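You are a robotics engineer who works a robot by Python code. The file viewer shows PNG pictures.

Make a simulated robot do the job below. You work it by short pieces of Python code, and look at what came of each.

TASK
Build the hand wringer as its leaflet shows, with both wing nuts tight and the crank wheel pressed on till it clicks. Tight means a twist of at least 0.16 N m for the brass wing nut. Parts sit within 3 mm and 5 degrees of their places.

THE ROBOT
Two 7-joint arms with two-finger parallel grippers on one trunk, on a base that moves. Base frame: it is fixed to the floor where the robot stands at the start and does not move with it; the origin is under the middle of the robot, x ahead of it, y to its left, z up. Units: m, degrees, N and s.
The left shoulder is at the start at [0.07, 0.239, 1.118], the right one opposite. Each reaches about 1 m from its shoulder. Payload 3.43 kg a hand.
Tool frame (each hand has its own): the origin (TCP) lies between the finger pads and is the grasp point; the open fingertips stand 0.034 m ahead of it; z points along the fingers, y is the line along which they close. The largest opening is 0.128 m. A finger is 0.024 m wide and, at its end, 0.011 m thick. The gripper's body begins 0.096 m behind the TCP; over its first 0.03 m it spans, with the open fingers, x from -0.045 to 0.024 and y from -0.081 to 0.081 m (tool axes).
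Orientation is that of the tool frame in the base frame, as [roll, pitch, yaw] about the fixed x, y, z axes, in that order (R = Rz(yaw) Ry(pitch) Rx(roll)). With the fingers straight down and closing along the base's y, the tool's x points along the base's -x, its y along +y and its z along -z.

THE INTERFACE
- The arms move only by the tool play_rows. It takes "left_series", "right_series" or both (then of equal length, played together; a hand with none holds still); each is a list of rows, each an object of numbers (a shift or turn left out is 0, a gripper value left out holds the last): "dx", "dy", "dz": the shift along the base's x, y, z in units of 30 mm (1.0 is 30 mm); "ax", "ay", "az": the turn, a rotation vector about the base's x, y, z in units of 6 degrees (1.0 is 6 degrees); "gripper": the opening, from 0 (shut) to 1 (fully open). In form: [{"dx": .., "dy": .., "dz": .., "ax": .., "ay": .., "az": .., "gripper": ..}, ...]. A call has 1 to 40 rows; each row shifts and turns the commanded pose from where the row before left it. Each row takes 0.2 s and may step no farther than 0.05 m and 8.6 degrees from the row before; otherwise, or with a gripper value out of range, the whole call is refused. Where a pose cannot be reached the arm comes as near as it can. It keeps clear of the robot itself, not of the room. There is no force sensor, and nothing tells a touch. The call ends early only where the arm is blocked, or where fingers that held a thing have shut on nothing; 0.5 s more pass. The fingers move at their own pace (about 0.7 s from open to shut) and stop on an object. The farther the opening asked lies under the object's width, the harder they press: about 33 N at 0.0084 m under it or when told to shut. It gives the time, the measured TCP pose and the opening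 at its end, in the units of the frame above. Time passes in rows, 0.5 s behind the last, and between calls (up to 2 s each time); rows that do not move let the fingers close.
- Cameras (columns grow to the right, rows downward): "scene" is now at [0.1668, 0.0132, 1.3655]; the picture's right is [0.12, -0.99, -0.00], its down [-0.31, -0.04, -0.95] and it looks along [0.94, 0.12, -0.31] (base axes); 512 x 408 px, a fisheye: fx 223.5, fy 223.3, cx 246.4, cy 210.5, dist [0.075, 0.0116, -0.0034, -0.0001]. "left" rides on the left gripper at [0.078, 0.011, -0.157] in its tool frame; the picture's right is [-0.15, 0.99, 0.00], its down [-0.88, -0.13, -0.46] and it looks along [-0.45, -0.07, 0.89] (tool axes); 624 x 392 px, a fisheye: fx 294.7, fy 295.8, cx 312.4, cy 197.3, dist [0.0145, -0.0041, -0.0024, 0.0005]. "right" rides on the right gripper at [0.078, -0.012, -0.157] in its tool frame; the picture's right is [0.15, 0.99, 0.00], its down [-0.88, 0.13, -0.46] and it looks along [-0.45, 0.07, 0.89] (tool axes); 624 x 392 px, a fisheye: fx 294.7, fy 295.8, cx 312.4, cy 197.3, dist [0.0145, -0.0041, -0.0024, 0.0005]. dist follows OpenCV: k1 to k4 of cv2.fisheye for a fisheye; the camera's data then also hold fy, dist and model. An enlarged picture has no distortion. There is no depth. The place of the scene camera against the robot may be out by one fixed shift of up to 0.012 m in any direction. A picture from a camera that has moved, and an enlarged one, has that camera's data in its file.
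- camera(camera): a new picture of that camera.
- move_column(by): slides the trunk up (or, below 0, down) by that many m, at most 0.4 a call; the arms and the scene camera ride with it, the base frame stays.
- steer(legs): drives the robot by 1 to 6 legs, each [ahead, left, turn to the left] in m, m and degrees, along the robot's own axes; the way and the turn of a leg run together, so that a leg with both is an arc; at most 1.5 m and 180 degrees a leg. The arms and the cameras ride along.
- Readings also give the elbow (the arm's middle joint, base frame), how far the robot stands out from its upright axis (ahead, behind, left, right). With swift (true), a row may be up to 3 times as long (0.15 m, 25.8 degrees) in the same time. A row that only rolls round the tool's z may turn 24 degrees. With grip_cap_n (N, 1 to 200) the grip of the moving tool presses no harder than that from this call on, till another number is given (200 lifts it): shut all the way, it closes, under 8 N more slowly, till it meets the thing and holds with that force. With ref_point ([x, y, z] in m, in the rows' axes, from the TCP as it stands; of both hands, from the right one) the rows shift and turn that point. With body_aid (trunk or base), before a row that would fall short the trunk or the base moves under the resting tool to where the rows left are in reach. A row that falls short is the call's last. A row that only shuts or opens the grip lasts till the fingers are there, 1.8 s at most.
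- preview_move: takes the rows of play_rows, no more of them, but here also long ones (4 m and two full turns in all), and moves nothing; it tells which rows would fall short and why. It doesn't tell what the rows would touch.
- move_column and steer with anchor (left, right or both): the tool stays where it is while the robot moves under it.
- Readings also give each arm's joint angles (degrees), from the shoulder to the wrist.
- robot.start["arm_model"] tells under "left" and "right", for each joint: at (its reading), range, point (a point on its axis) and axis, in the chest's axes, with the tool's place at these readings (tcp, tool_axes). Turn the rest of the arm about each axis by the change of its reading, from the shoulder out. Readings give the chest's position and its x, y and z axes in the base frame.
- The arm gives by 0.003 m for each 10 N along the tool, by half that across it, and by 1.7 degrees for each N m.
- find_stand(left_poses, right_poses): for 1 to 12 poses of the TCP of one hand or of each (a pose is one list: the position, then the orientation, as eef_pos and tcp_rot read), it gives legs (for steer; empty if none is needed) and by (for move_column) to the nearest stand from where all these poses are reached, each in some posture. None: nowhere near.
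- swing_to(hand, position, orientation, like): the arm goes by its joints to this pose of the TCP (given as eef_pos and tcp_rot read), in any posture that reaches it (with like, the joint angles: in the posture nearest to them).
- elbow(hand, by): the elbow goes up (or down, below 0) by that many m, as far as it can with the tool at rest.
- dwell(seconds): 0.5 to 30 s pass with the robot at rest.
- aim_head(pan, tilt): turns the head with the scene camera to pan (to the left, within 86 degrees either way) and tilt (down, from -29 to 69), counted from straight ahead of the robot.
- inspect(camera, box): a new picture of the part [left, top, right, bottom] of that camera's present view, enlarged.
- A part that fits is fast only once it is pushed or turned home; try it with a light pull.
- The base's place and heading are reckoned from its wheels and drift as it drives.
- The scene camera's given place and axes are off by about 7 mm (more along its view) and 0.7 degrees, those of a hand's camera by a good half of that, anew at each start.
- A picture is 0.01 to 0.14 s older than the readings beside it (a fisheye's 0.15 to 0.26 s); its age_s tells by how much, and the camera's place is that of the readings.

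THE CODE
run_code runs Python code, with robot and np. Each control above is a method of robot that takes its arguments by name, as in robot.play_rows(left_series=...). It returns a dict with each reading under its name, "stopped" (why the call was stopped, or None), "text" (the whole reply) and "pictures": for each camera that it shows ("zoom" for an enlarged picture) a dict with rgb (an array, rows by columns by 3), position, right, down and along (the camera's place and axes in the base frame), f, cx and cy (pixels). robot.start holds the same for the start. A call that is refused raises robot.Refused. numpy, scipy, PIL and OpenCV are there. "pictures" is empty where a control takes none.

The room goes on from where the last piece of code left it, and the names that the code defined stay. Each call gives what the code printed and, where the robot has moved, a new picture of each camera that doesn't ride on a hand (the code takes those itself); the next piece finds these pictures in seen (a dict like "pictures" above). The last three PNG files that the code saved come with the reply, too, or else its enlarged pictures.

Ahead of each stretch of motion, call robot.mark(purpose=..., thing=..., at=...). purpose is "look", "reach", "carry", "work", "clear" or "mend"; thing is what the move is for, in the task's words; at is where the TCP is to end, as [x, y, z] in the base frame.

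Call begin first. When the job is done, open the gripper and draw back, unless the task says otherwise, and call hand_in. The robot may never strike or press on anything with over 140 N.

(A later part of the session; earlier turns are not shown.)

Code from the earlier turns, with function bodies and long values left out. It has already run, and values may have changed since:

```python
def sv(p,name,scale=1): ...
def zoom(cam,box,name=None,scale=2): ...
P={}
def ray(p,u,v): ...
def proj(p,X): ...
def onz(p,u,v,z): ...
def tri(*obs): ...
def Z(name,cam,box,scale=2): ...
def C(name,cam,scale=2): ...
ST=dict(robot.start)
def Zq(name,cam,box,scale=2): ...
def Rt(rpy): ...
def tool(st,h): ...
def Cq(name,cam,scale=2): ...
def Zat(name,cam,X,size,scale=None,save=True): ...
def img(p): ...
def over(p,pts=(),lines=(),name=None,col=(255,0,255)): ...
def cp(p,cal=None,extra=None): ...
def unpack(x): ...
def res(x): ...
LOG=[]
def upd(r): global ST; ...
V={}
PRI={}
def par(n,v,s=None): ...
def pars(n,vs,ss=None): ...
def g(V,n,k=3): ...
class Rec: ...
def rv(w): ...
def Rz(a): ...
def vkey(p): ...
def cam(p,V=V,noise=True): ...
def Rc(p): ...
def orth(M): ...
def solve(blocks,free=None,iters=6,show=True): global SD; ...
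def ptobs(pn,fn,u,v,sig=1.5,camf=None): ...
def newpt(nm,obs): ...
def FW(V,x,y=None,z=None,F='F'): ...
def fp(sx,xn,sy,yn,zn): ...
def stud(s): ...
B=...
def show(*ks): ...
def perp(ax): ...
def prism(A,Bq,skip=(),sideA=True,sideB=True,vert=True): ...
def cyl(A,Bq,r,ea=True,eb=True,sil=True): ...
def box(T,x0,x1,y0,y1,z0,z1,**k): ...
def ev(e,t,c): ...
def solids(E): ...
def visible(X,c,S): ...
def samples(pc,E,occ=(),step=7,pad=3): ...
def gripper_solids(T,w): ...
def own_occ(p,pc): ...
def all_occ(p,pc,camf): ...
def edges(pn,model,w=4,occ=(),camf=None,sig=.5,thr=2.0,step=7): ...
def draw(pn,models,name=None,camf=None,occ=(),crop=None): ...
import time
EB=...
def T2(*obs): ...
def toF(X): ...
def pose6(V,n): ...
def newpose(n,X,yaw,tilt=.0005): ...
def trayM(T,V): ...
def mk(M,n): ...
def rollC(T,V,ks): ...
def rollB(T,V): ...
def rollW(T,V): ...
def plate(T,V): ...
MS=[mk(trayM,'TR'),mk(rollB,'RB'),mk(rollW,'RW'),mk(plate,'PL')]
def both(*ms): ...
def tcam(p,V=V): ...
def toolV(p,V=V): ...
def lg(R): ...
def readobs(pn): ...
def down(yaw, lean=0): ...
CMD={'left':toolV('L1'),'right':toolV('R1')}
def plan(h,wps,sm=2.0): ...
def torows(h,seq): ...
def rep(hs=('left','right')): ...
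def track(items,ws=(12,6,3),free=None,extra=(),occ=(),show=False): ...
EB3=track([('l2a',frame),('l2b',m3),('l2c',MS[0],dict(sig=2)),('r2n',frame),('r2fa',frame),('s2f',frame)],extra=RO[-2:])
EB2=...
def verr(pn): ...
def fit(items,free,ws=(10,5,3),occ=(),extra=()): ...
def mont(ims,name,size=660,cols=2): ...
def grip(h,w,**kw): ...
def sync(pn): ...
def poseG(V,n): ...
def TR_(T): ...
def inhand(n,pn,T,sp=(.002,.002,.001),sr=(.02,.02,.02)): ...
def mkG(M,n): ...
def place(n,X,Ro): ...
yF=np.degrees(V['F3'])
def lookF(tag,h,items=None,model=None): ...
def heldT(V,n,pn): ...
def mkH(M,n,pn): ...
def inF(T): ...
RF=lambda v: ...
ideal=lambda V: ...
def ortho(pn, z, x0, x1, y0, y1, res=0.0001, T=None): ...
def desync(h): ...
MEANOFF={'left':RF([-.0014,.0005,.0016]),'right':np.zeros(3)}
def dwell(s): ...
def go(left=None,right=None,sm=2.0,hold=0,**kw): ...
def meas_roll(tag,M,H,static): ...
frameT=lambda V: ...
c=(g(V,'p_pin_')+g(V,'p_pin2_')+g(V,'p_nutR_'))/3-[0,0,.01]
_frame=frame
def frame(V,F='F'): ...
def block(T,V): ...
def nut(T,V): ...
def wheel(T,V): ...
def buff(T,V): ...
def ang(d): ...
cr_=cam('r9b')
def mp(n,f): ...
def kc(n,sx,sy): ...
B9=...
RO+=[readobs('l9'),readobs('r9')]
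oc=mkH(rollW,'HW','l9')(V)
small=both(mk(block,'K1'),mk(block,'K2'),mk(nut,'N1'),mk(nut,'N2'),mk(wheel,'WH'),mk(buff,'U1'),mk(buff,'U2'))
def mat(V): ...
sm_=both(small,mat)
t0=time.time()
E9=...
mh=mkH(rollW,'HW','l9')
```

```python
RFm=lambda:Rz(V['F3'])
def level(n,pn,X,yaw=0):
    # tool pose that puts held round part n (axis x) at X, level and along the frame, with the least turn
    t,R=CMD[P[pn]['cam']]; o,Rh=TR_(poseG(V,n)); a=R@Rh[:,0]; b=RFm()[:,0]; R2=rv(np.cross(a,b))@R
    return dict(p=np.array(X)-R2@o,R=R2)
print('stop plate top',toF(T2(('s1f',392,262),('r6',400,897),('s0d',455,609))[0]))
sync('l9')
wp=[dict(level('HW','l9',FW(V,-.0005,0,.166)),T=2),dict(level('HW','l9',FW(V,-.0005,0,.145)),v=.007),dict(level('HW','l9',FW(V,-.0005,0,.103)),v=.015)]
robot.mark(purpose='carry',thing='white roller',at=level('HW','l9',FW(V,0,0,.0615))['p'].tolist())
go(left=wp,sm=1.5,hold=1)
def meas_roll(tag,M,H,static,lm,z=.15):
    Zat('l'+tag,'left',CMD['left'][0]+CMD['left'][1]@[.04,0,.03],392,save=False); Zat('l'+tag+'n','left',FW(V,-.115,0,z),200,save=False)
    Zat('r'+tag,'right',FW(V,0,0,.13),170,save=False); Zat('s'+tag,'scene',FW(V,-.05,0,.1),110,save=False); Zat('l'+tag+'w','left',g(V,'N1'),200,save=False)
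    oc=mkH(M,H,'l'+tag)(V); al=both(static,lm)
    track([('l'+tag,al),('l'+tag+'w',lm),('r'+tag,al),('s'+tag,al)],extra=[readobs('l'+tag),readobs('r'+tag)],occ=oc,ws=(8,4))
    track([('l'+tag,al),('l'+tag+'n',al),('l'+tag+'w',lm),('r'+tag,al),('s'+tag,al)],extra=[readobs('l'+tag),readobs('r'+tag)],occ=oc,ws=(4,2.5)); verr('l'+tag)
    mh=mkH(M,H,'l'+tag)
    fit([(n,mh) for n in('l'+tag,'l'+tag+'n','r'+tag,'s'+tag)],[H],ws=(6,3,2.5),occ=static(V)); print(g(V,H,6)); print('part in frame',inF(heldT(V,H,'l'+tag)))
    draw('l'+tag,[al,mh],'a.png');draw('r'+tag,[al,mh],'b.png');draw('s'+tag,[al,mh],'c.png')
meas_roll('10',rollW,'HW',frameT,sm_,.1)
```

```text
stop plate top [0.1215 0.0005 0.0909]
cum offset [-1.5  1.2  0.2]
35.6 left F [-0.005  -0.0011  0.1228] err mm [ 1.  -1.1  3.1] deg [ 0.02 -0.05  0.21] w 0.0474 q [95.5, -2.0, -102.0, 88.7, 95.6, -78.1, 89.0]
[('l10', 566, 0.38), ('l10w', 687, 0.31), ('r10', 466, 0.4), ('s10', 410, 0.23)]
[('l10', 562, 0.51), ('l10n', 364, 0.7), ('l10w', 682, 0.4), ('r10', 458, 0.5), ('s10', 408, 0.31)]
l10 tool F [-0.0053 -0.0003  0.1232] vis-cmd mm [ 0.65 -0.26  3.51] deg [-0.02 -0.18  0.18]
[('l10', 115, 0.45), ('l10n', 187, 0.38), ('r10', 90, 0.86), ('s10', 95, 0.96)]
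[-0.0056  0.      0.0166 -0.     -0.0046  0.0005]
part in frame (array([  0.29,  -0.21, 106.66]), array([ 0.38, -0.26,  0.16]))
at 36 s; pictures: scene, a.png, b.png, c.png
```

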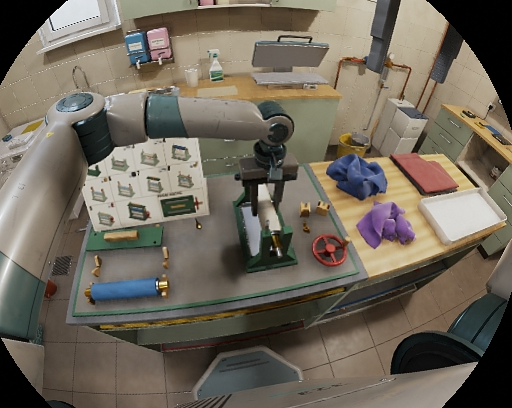

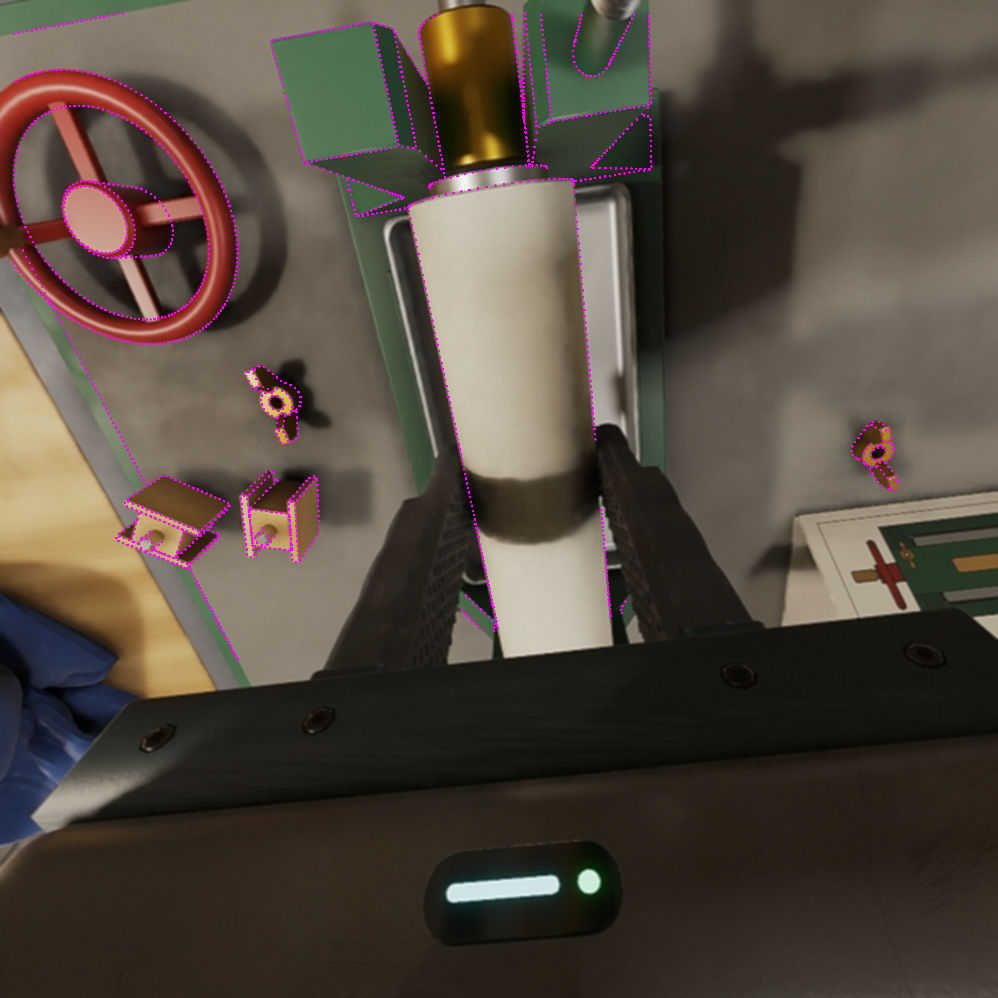

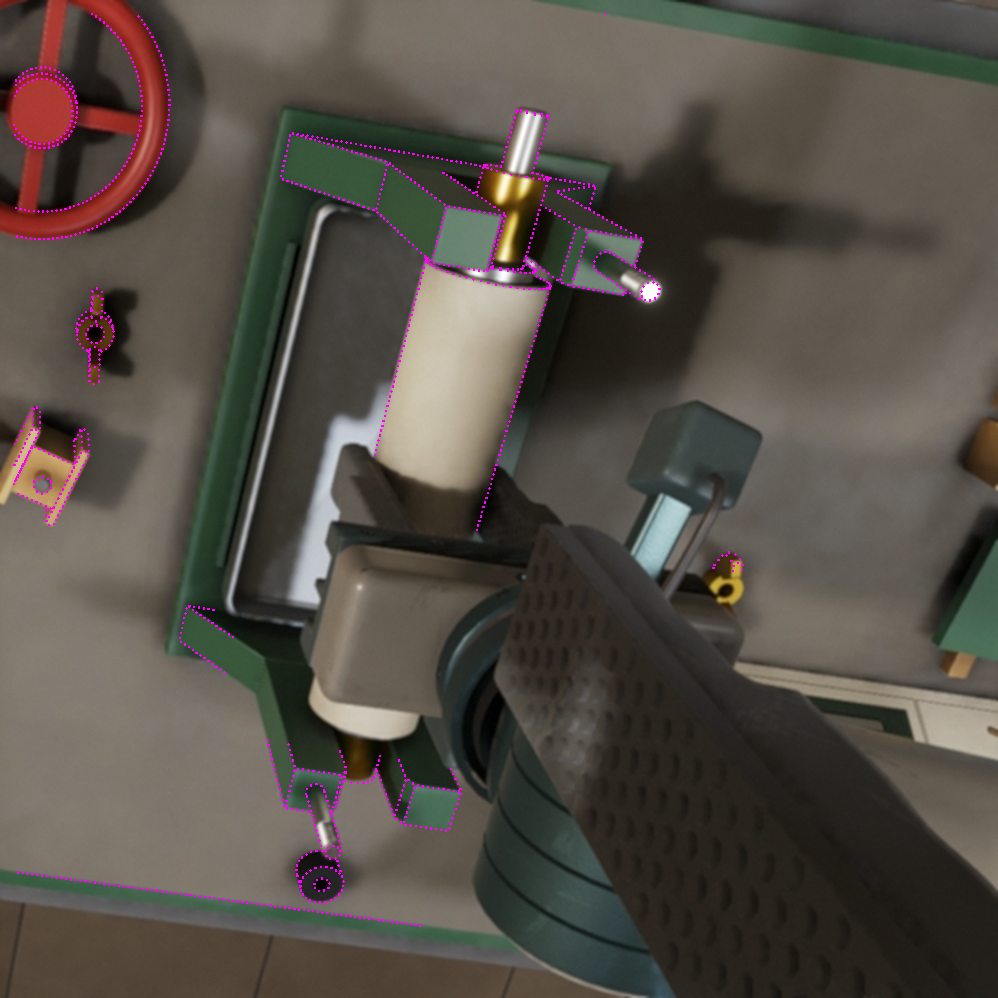

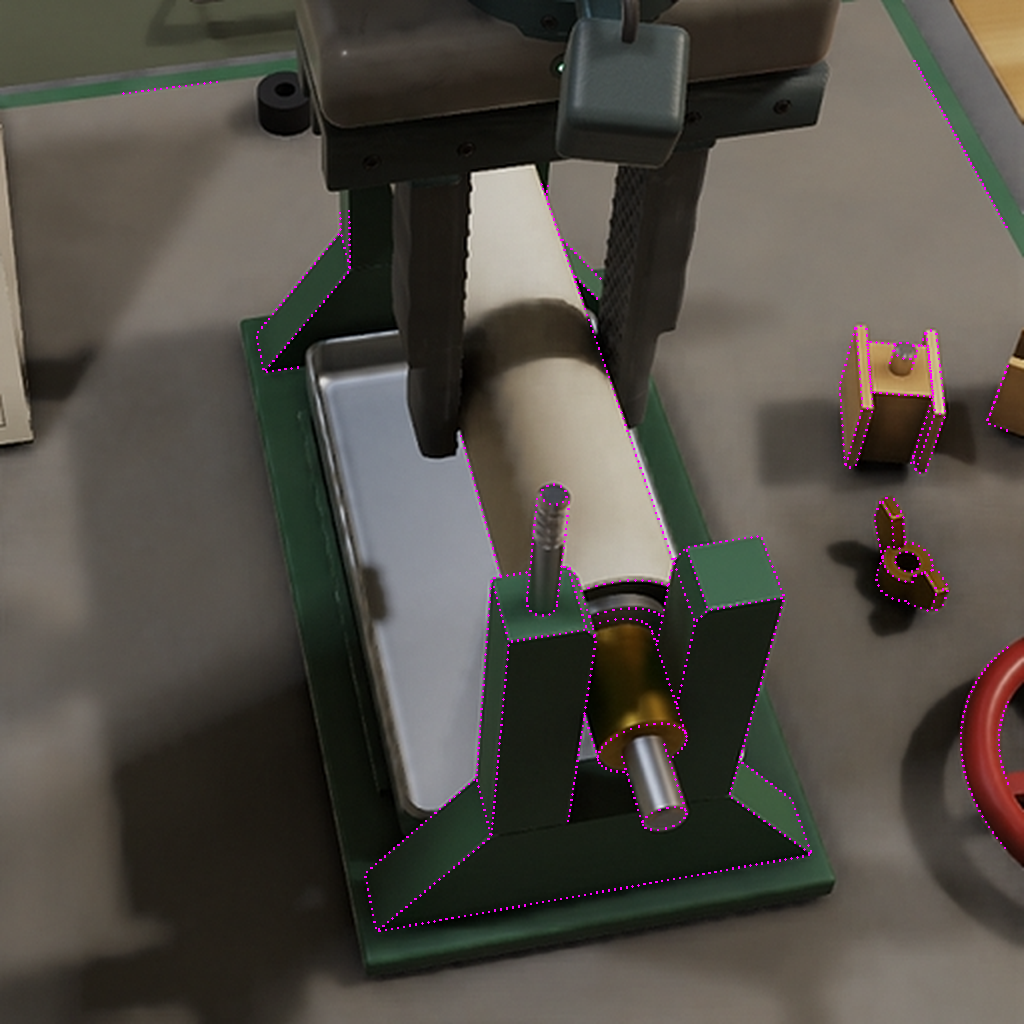

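```python
pars('sp',[.129,.085]); 
def lineobs(pn,u,v,k):
    par(k,0,.02); return ptobs(pn,lambda V:FW(V,V['sp0'],V[k],V['sp1']),u,v)
bl=[lineobs('s1f',392,266,'spy1'),lineobs('r6',400,891,'spy2'),lineobs('s0d',455,615,'spy3')]
solve(bl,lambda k:k.startswith('sp')); show('sp*')
print('floor/plate junction',toF(onz(cam('s0d'),440,751,V['F2']+V['hs'])),toF(onz(cam('s1f'),390,325,V['F2']+V['hs'])))
print([ (s['time_s'],s['chest position']) for s in LOG[-6:]])
```

```text
n 6 median|r| 0.1 max 0.5
sp0=0.1290(0.9) sp1=0.0810(0.7) spy1=-0.0034(0.7) spy2=0.0083(0.6) spy3=-0.0070(0.6)
floor/plate junction [ 0.1249 -0.0045  0.0494] [ 0.1251 -0.0025  0.0494]
[(24.6, [0.3022, -0.1738, 1.2987]), (25.3, [0.3023, -0.1738, 1.2987]), (26.7, [0.3023, -0.1739, 1.2987]), (27.7, [0.3027, -0.1737, 1.2987]), (33.3, [0.3033, -0.1757, 1.2972]), (35.6, [0.3034, -0.1757, 1.2972])]
at 36 s; pictures: none, as the robot has not moved
```

```python
sync('l10')
e=level('HW','l10',FW(V,-.0003,0,.0615)); robot.mark(purpose='carry',thing='white roller',at=e['p'].tolist())
go(left=[dict(level('HW','l10',FW(V,-.0005,0,.072)),v=.012),dict(e,v=.005)],sm=1.5,hold=1)
meas_roll('11',rollW,'HW',frameT,sm_,.06)
```

```text
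cum offset [-0.8  0.9  3.7]
37.3 left F [-0.0064 -0.0005  0.0799] err mm [-0.5 -0.4  1.8] deg [-0.16 -0.33 -0.  ] w 0.0474 q [91.8, -2.3, -104.2, 88.2, 91.9, -75.8, 89.3]
[('l11', 560, 0.4), ('l11w', 728, 0.36), ('r11', 494, 0.39), ('s11', 405, 0.26)]
[('l11', 559, 0.51), ('l11n', 295, 0.66), ('l11w', 719, 0.48), ('r11', 483, 0.49), ('s11', 401, 0.32)]
l11 tool F [-0.0066  0.0006  0.0791] vis-cmd mm [-0.78  0.62  1.03] deg [-0.07 -0.52 -0.02]
[('l11', 115, 0.43), ('l11n', 185, 0.38), ('r11', 74, 0.96), ('s11', 85, 0.4)]
[-0.0056  0.0001  0.0167  0.     -0.0025  0.001 ]
part in frame (array([-0.94,  0.65, 62.48]), array([ 0.31, -0.41,  0.01]))
at 37 s; pictures: scene, a.png, b.png, c.png
```

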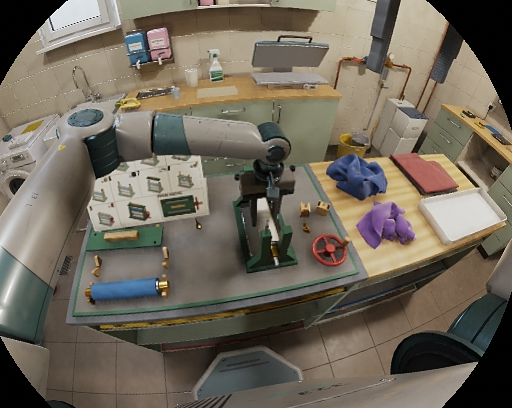

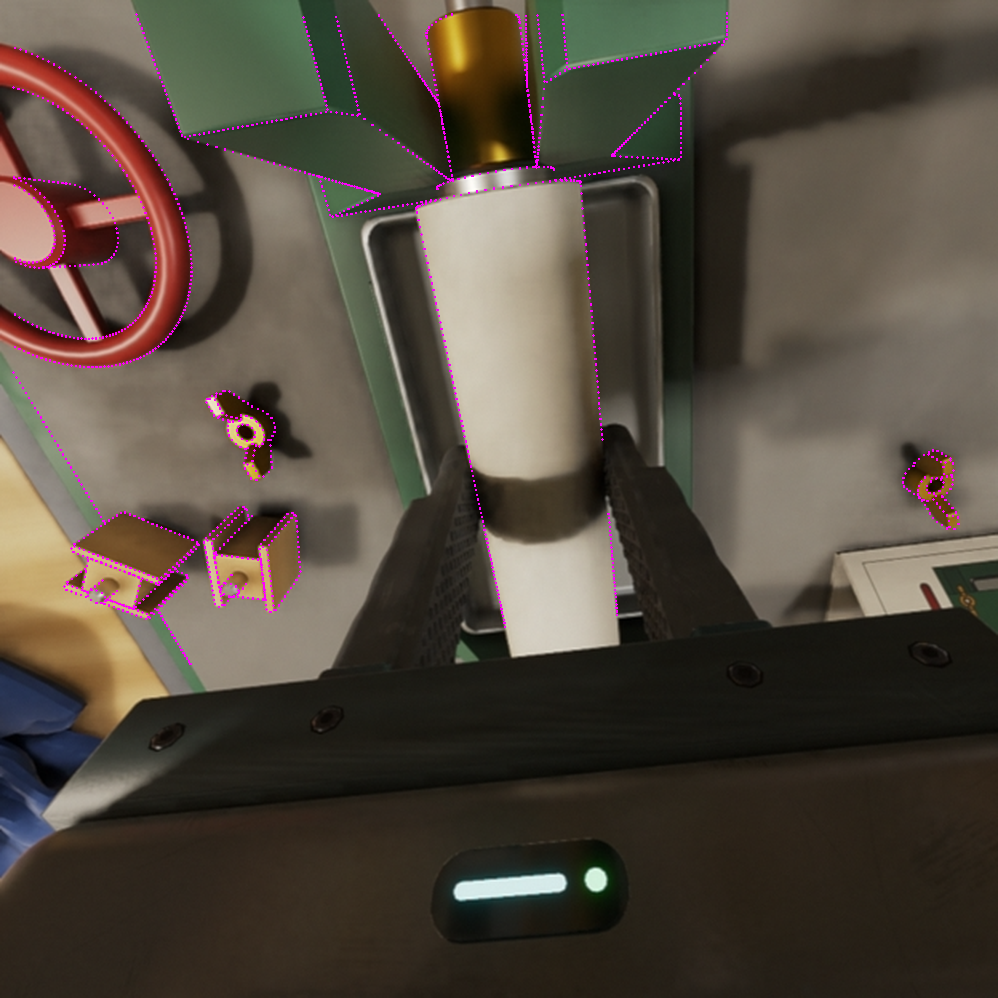

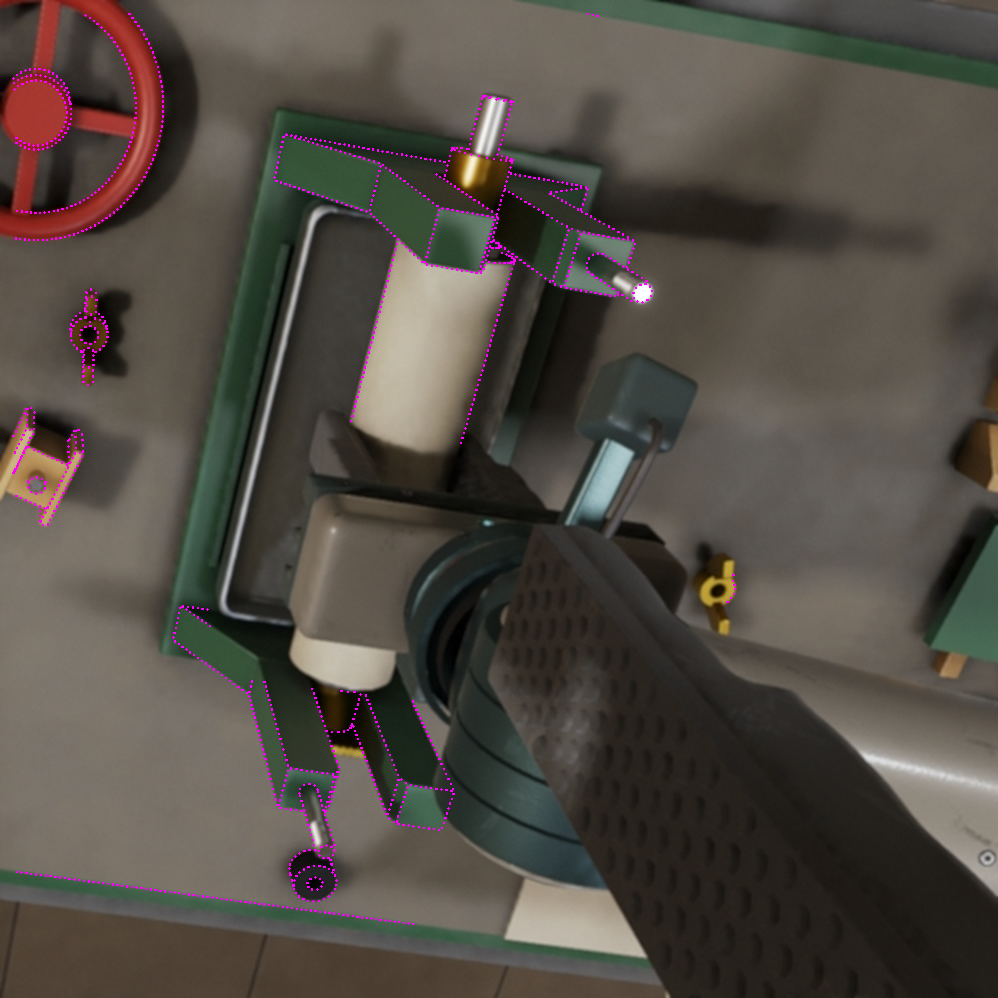

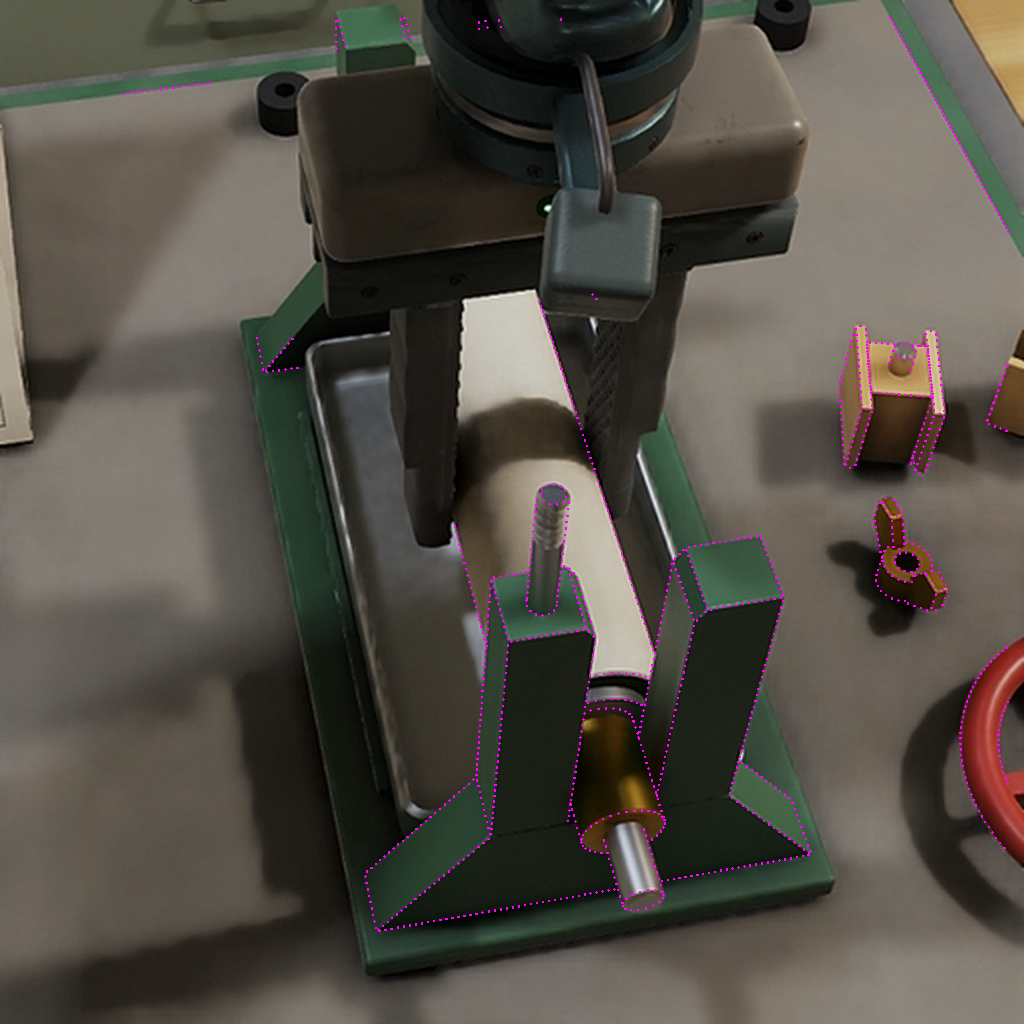

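```python
sync('l11')
yB=np.degrees(V['RB3']); pB=pose6(V,'RB')([0,0,.017])
robot.mark(purpose='clear',thing='white roller',at=FW(V,0,0,.14).tolist())
go(left=[dict(p=CMD['left'][0]+RF([.0005,-.0003,-.0012]),T=1),dict(T=.8),dict(w=.066,T=.2),dict(T=.5)],sm=.5)
MEANOFF['left']=RF([-.0017,.002,.002]); desync('left')
wp=[dict(p=FW(V,-.006,0,.145),v=.025),dict(p=FW(V,-.02,.1,.15),R=down(yF+25)),dict(p=pB+[0,0,.075],R=down(yB)),dict(p=pB+[0,0,.04],v=.02)]
go(left=wp,dry=True)
```

```text
cum offset [-1.6  1.6  4.7]
38.2 left F [-0.0076  0.0004  0.0736] err mm [-1.5  0.2 -4.3] deg [0.2  0.7  0.01] w 0.0666 q [91.3, -2.5, -104.3, 87.5, 92.1, -75.9, 88.8]
19 rows: every row is in reach
at 38 s; pictures: scene
```

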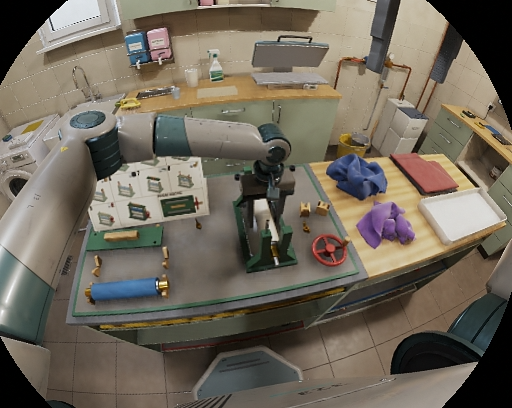

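```python
robot.mark(purpose='reach',thing='blue roller',at=pB.tolist())
go(left=wp,hold=1)
lmL=both(MS[3],mat)
Zat('l12','left',g(V,'RB'),392,save=False)
track([('l12',both(lmL,MS[1]))],extra=[readobs('l12')],ws=(8,4,2.5)); verr('l12')
Zat('r12','right',FW(V,0,0,.1),150,save=False);Zat('s12','scene',FW(V,-.02,0,.1),125,save=False)
newpose('AW',FW(V,0,0,.0615),yF,tilt=.02); mW=mk(rollW,'AW'); al=both(frameT,sm_)
track([('r12',al),('s12',al)],ws=(6,3,2.5),occ=mW(V)); fit([('r12',mW),('s12',mW)],['AW'],occ=frameT(V),ws=(6,3,2.5)); print(inF(pose6(V,'AW')))
draw('l12',[lmL,MS[1]],'a.png');draw('r12',[al,mW],'b.png')
```

```text
43.2 left F [-0.1444  0.4143  0.0692] err mm [-1.3 -2.1 -0.5] deg [-0.4   0.2   0.08] w 0.0666 q [96.5, 59.0, -115.9, 138.3, 76.7, -73.7, 169.7]
[('l12', 249, 0.39)]
l12 tool F [-0.1459  0.4162  0.0697] vis-cmd mm [-2.75 -0.18 -0.05] deg [-0.34  0.16  0.04]
[('r12', 510, 0.46), ('s12', 607, 0.29)]
[('r12', 155, 0.62), ('s12', 108, 0.34)]
(array([-1.05,  0.56, 61.86]), array([0.  , 0.08, 0.  ]))
at 43 s; pictures: scene, a.png, b.png
```

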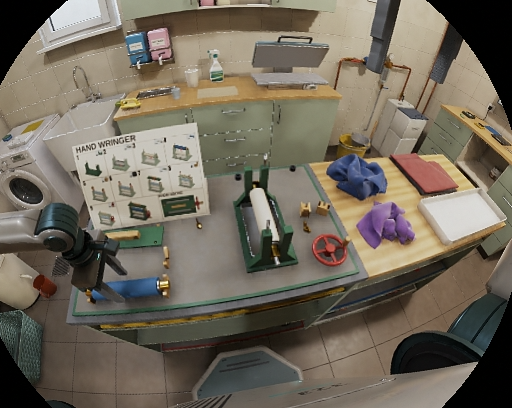

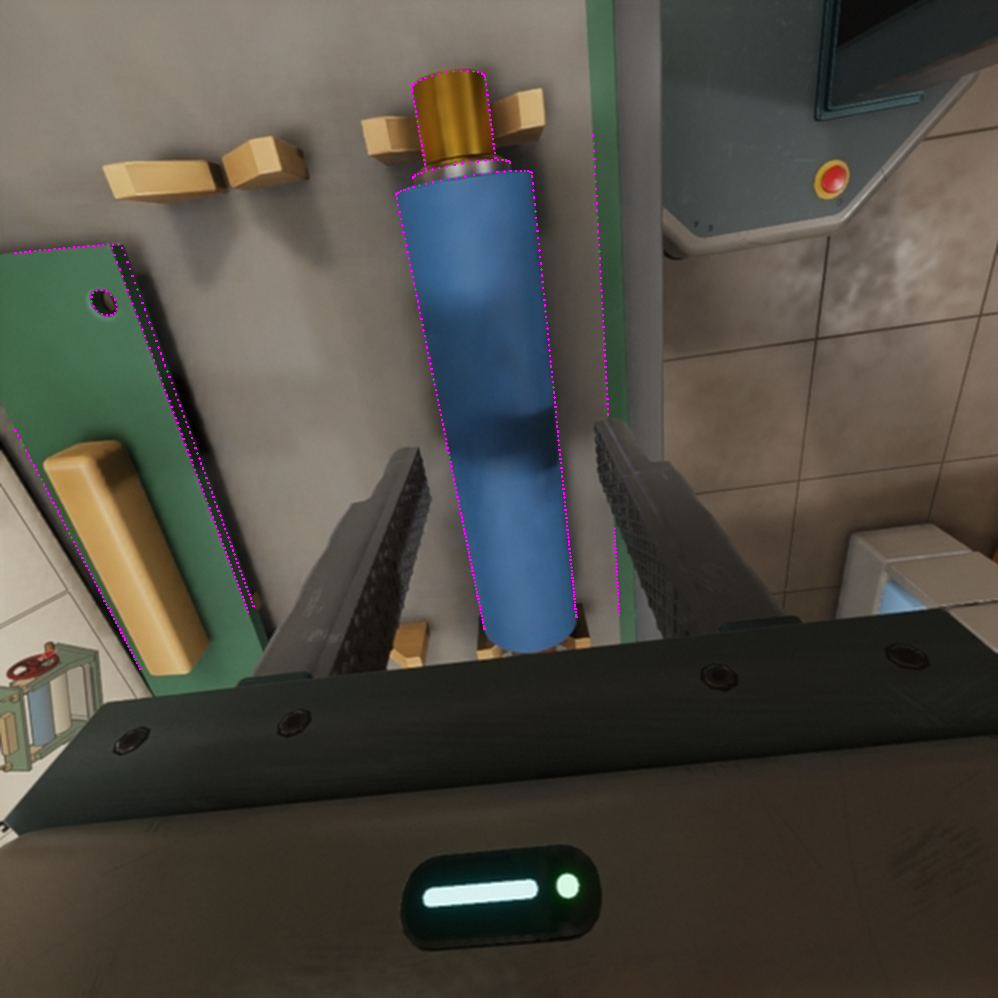

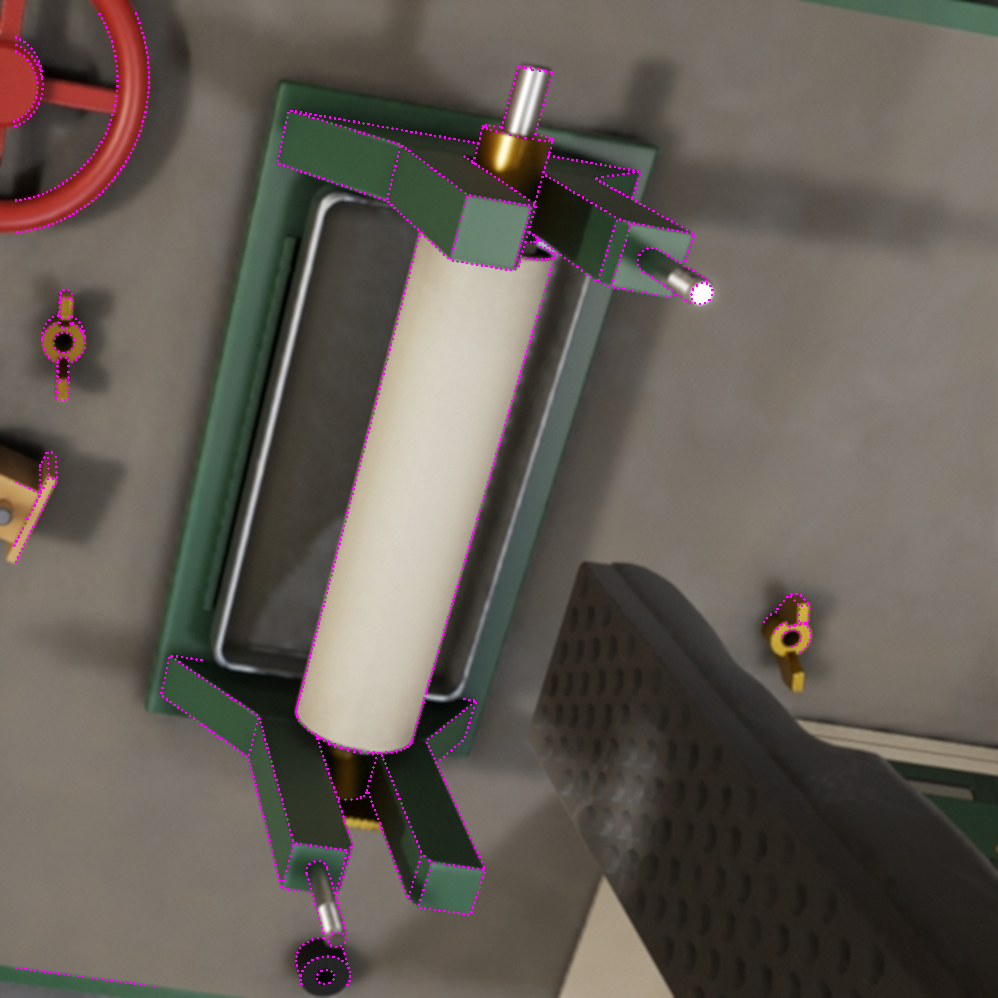

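```python
sync('l12')
robot.mark(purpose='reach',thing='blue roller',at=pB.tolist())
go(left=[dict(p=pB,R=down(yB),v=.015)],sm=1.5)
grip('left',0)
Zat('l13','left',g(V,'RB'),392,save=False)
track([('l13',both(lmL,MS[1]))],extra=[readobs('l13')],ws=(8,4,2.5)); verr('l13')
inhand('HB','l13',pose6(V,'RB')); fit([('l13',mkG(rollB,'HB'),dict(camf=tcam))],['HB'],ws=(5,3,2.5)); print(TR_(poseG(V,'HB')))
assert .045<ST['left_gripper_width']<.05 and abs(V['HB0'])<.005
sync('l13'); desync('left'); p0=CMD['left'][0]; ox=V['HB0']
wp=[dict(p=p0+[0,0,.05],v=.025),dict(p=FW(V,-.04,.16,.255),R=down(yF+18)),dict(p=FW(V,ox,0,.258),R=down(yF),v=.035),dict(T=.7),dict(p=FW(V,ox,0,.19),v=.02)]
go(left=wp,dry=True)
robot.mark(purpose='carry',thing='blue roller',at=FW(V,ox,0,.127).tolist())
go(left=wp,hold=2)
st1=both(frameT,mW)
meas_roll('14',rollB,'HB',st1,sm_)
```

```text
cum offset [-4.5  1.8  1.9]
44.5 left F [-0.1399  0.4153  0.0294] err mm [ 3.2 -1.1 -0.3] deg [-0.2   0.2   0.08] w 0.0666 q [92.1, 57.7, -118.4, 135.6, 71.2, -70.6, 170.0]
45.4 left F [-0.1418  0.4147  0.0289] err mm [ 1.3 -1.6 -0.8] deg [-0.1   0.4   0.08] w 0.0477 q [92.1, 57.5, -118.4, 135.5, 71.4, -70.8, 170.0]
[('l13', 223, 0.43)]
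l13 tool F [-0.143   0.4164  0.0293] vis-cmd mm [ 0.11  0.01 -0.39] deg [-0.04  0.38  0.03]
[('l13', 132, 0.39)]
(array([ 0.0001, -0.0001,  0.0167]), array([[-1.    , -0.0012, -0.0004],
       [-0.0012,  1.    ,  0.0066],
       [ 0.0003,  0.0066, -1.    ]]))
cum offset [-4.3  1.8  1.6]
22 rows: every row is in reach
51.0 left F [-0.0008 -0.0002  0.1883] err mm [-0.9 -0.2 -1.7] deg [-0.2  -0.1   0.11] w 0.0477 q [100.7, -1.3, -98.5, 88.4, 100.8, -81.3, 87.2]
[('l14', 456, 0.39), ('l14w', 615, 0.27), ('r14', 486, 0.41), ('s14', 562, 0.23)]
[('l14', 450, 0.49), ('l14n', 464, 0.48), ('l14w', 610, 0.34), ('r14', 474, 0.5), ('s14', 557, 0.31)]
l14 tool F [-0.0009 -0.0008  0.1874] vis-cmd mm [-1.   -0.79 -2.65] deg [-0.25 -0.07 -0.07]
[('l14', 129, 0.48), ('l14n', 199, 0.48), ('r14', 99, 0.77), ('s14', 120, 0.82)]
[-0.0003 -0.      0.0158 -0.     -0.0082  0.0003]
part in frame (array([ -0.68,  -0.87, 171.6 ]), array([-0.62, -0.56, -0.1 ]))
at 51 s; pictures: scene, a.png, b.png, c.png
```

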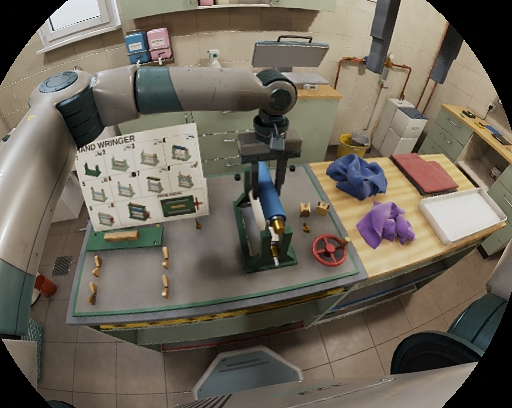

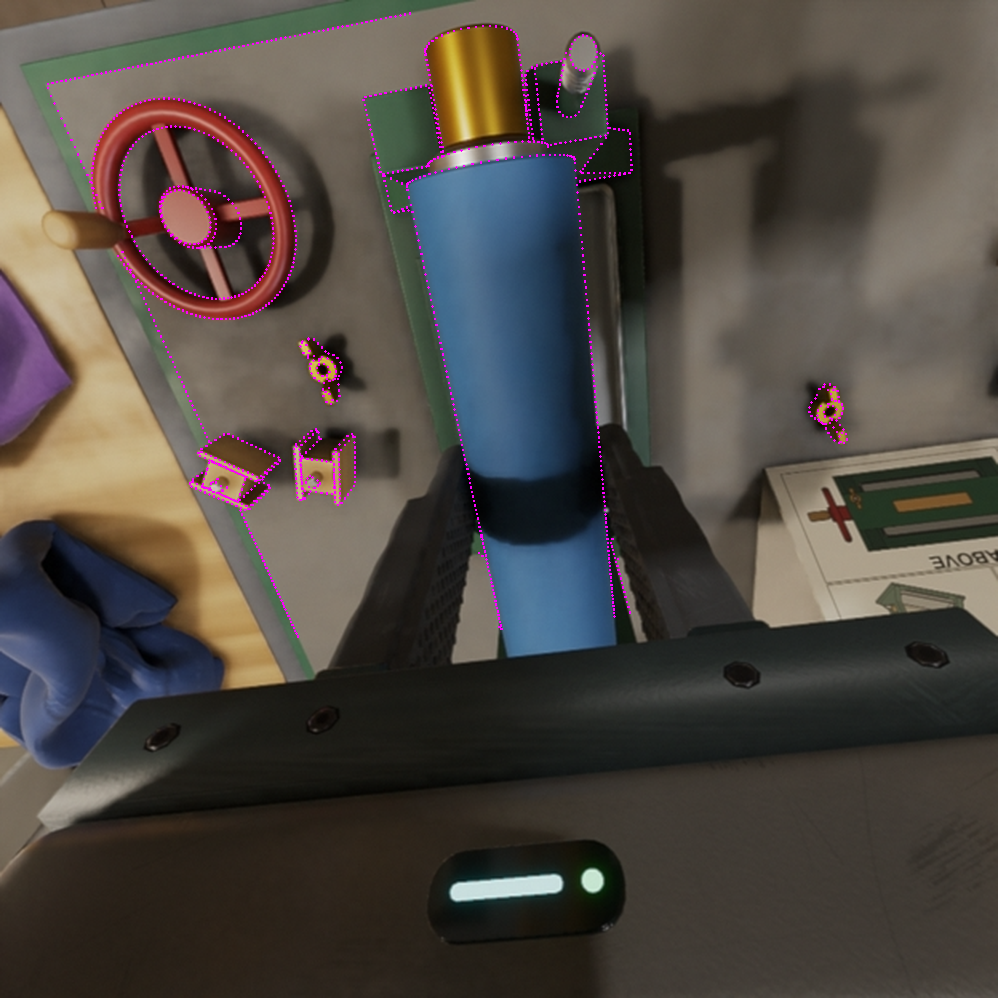

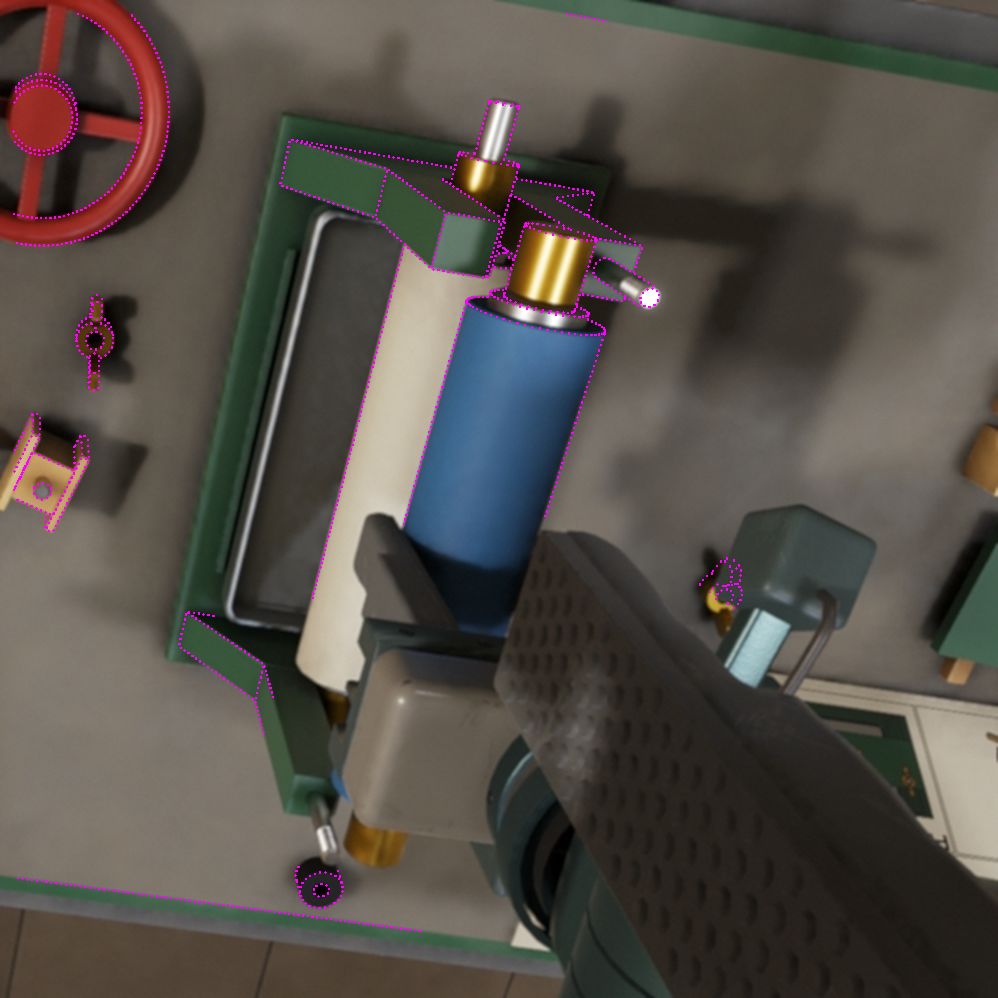

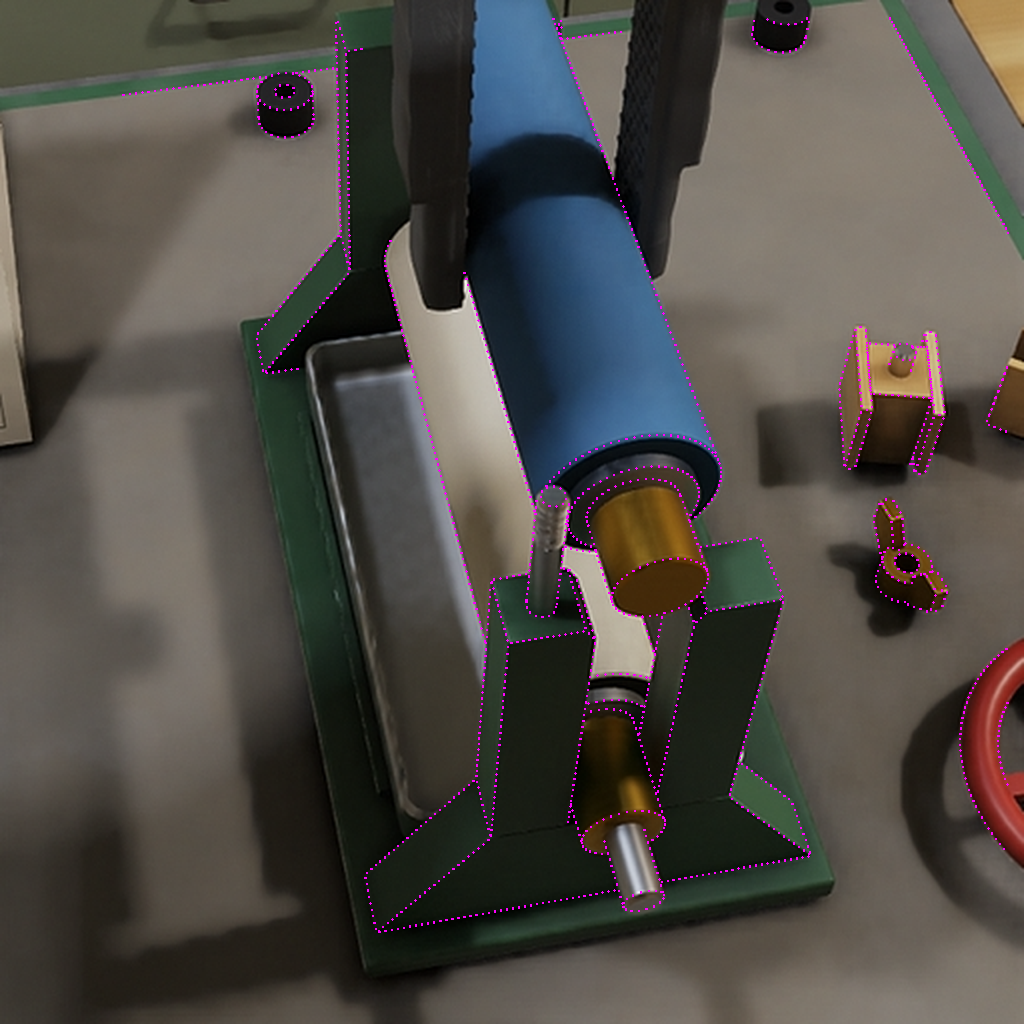

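```python
sync('l14')
e=level('HB','l14',FW(V,0.0002,0,.1095)); robot.mark(purpose='carry',thing='blue roller',at=e['p'].tolist())
go(left=[dict(level('HB','l14',FW(V,0.0002,0,.166)),T=1.5),dict(level('HB','l14',FW(V,0.0002,0,.145)),v=.007),dict(level('HB','l14',FW(V,0.0002,0,.118)),v=.012),dict(e,v=.005)],sm=1.5,hold=1)
meas_roll('15',rollB,'HB',st1,sm_,.11)
```

```text
cum offset [-2.7  1.2 -0.6]
53.5 left F [ 0.0005 -0.0001  0.1274] err mm [ 0.4 -0.2  2.1] deg [ 0.15  0.   -0.01] w 0.0477 q [96.0, -1.8, -102.0, 87.7, 96.9, -77.9, 87.3]
[('l15', 551, 0.39), ('l15w', 673, 0.32), ('r15', 518, 0.42), ('s15', 473, 0.24)]
[('l15', 545, 0.51), ('l15n', 370, 0.75), ('l15w', 668, 0.43), ('r15', 509, 0.52), ('s15', 467, 0.32)]
l15 tool F [-0.0007  0.0004  0.1272] vis-cmd mm [-0.82  0.37  1.97] deg [ 0.12 -0.03 -0.07]
[('l15', 126, 0.58), ('l15n', 190, 0.38), ('r15', 78, 0.57), ('s15', 79, 0.52)]
[-0.0002  0.      0.0163  0.     -0.0036 -0.0001]
part in frame (array([ -0.7 ,   0.42, 110.89]), array([-0.51,  0.24, -0.1 ]))
at 54 s; pictures: scene, a.png, b.png, c.png
```

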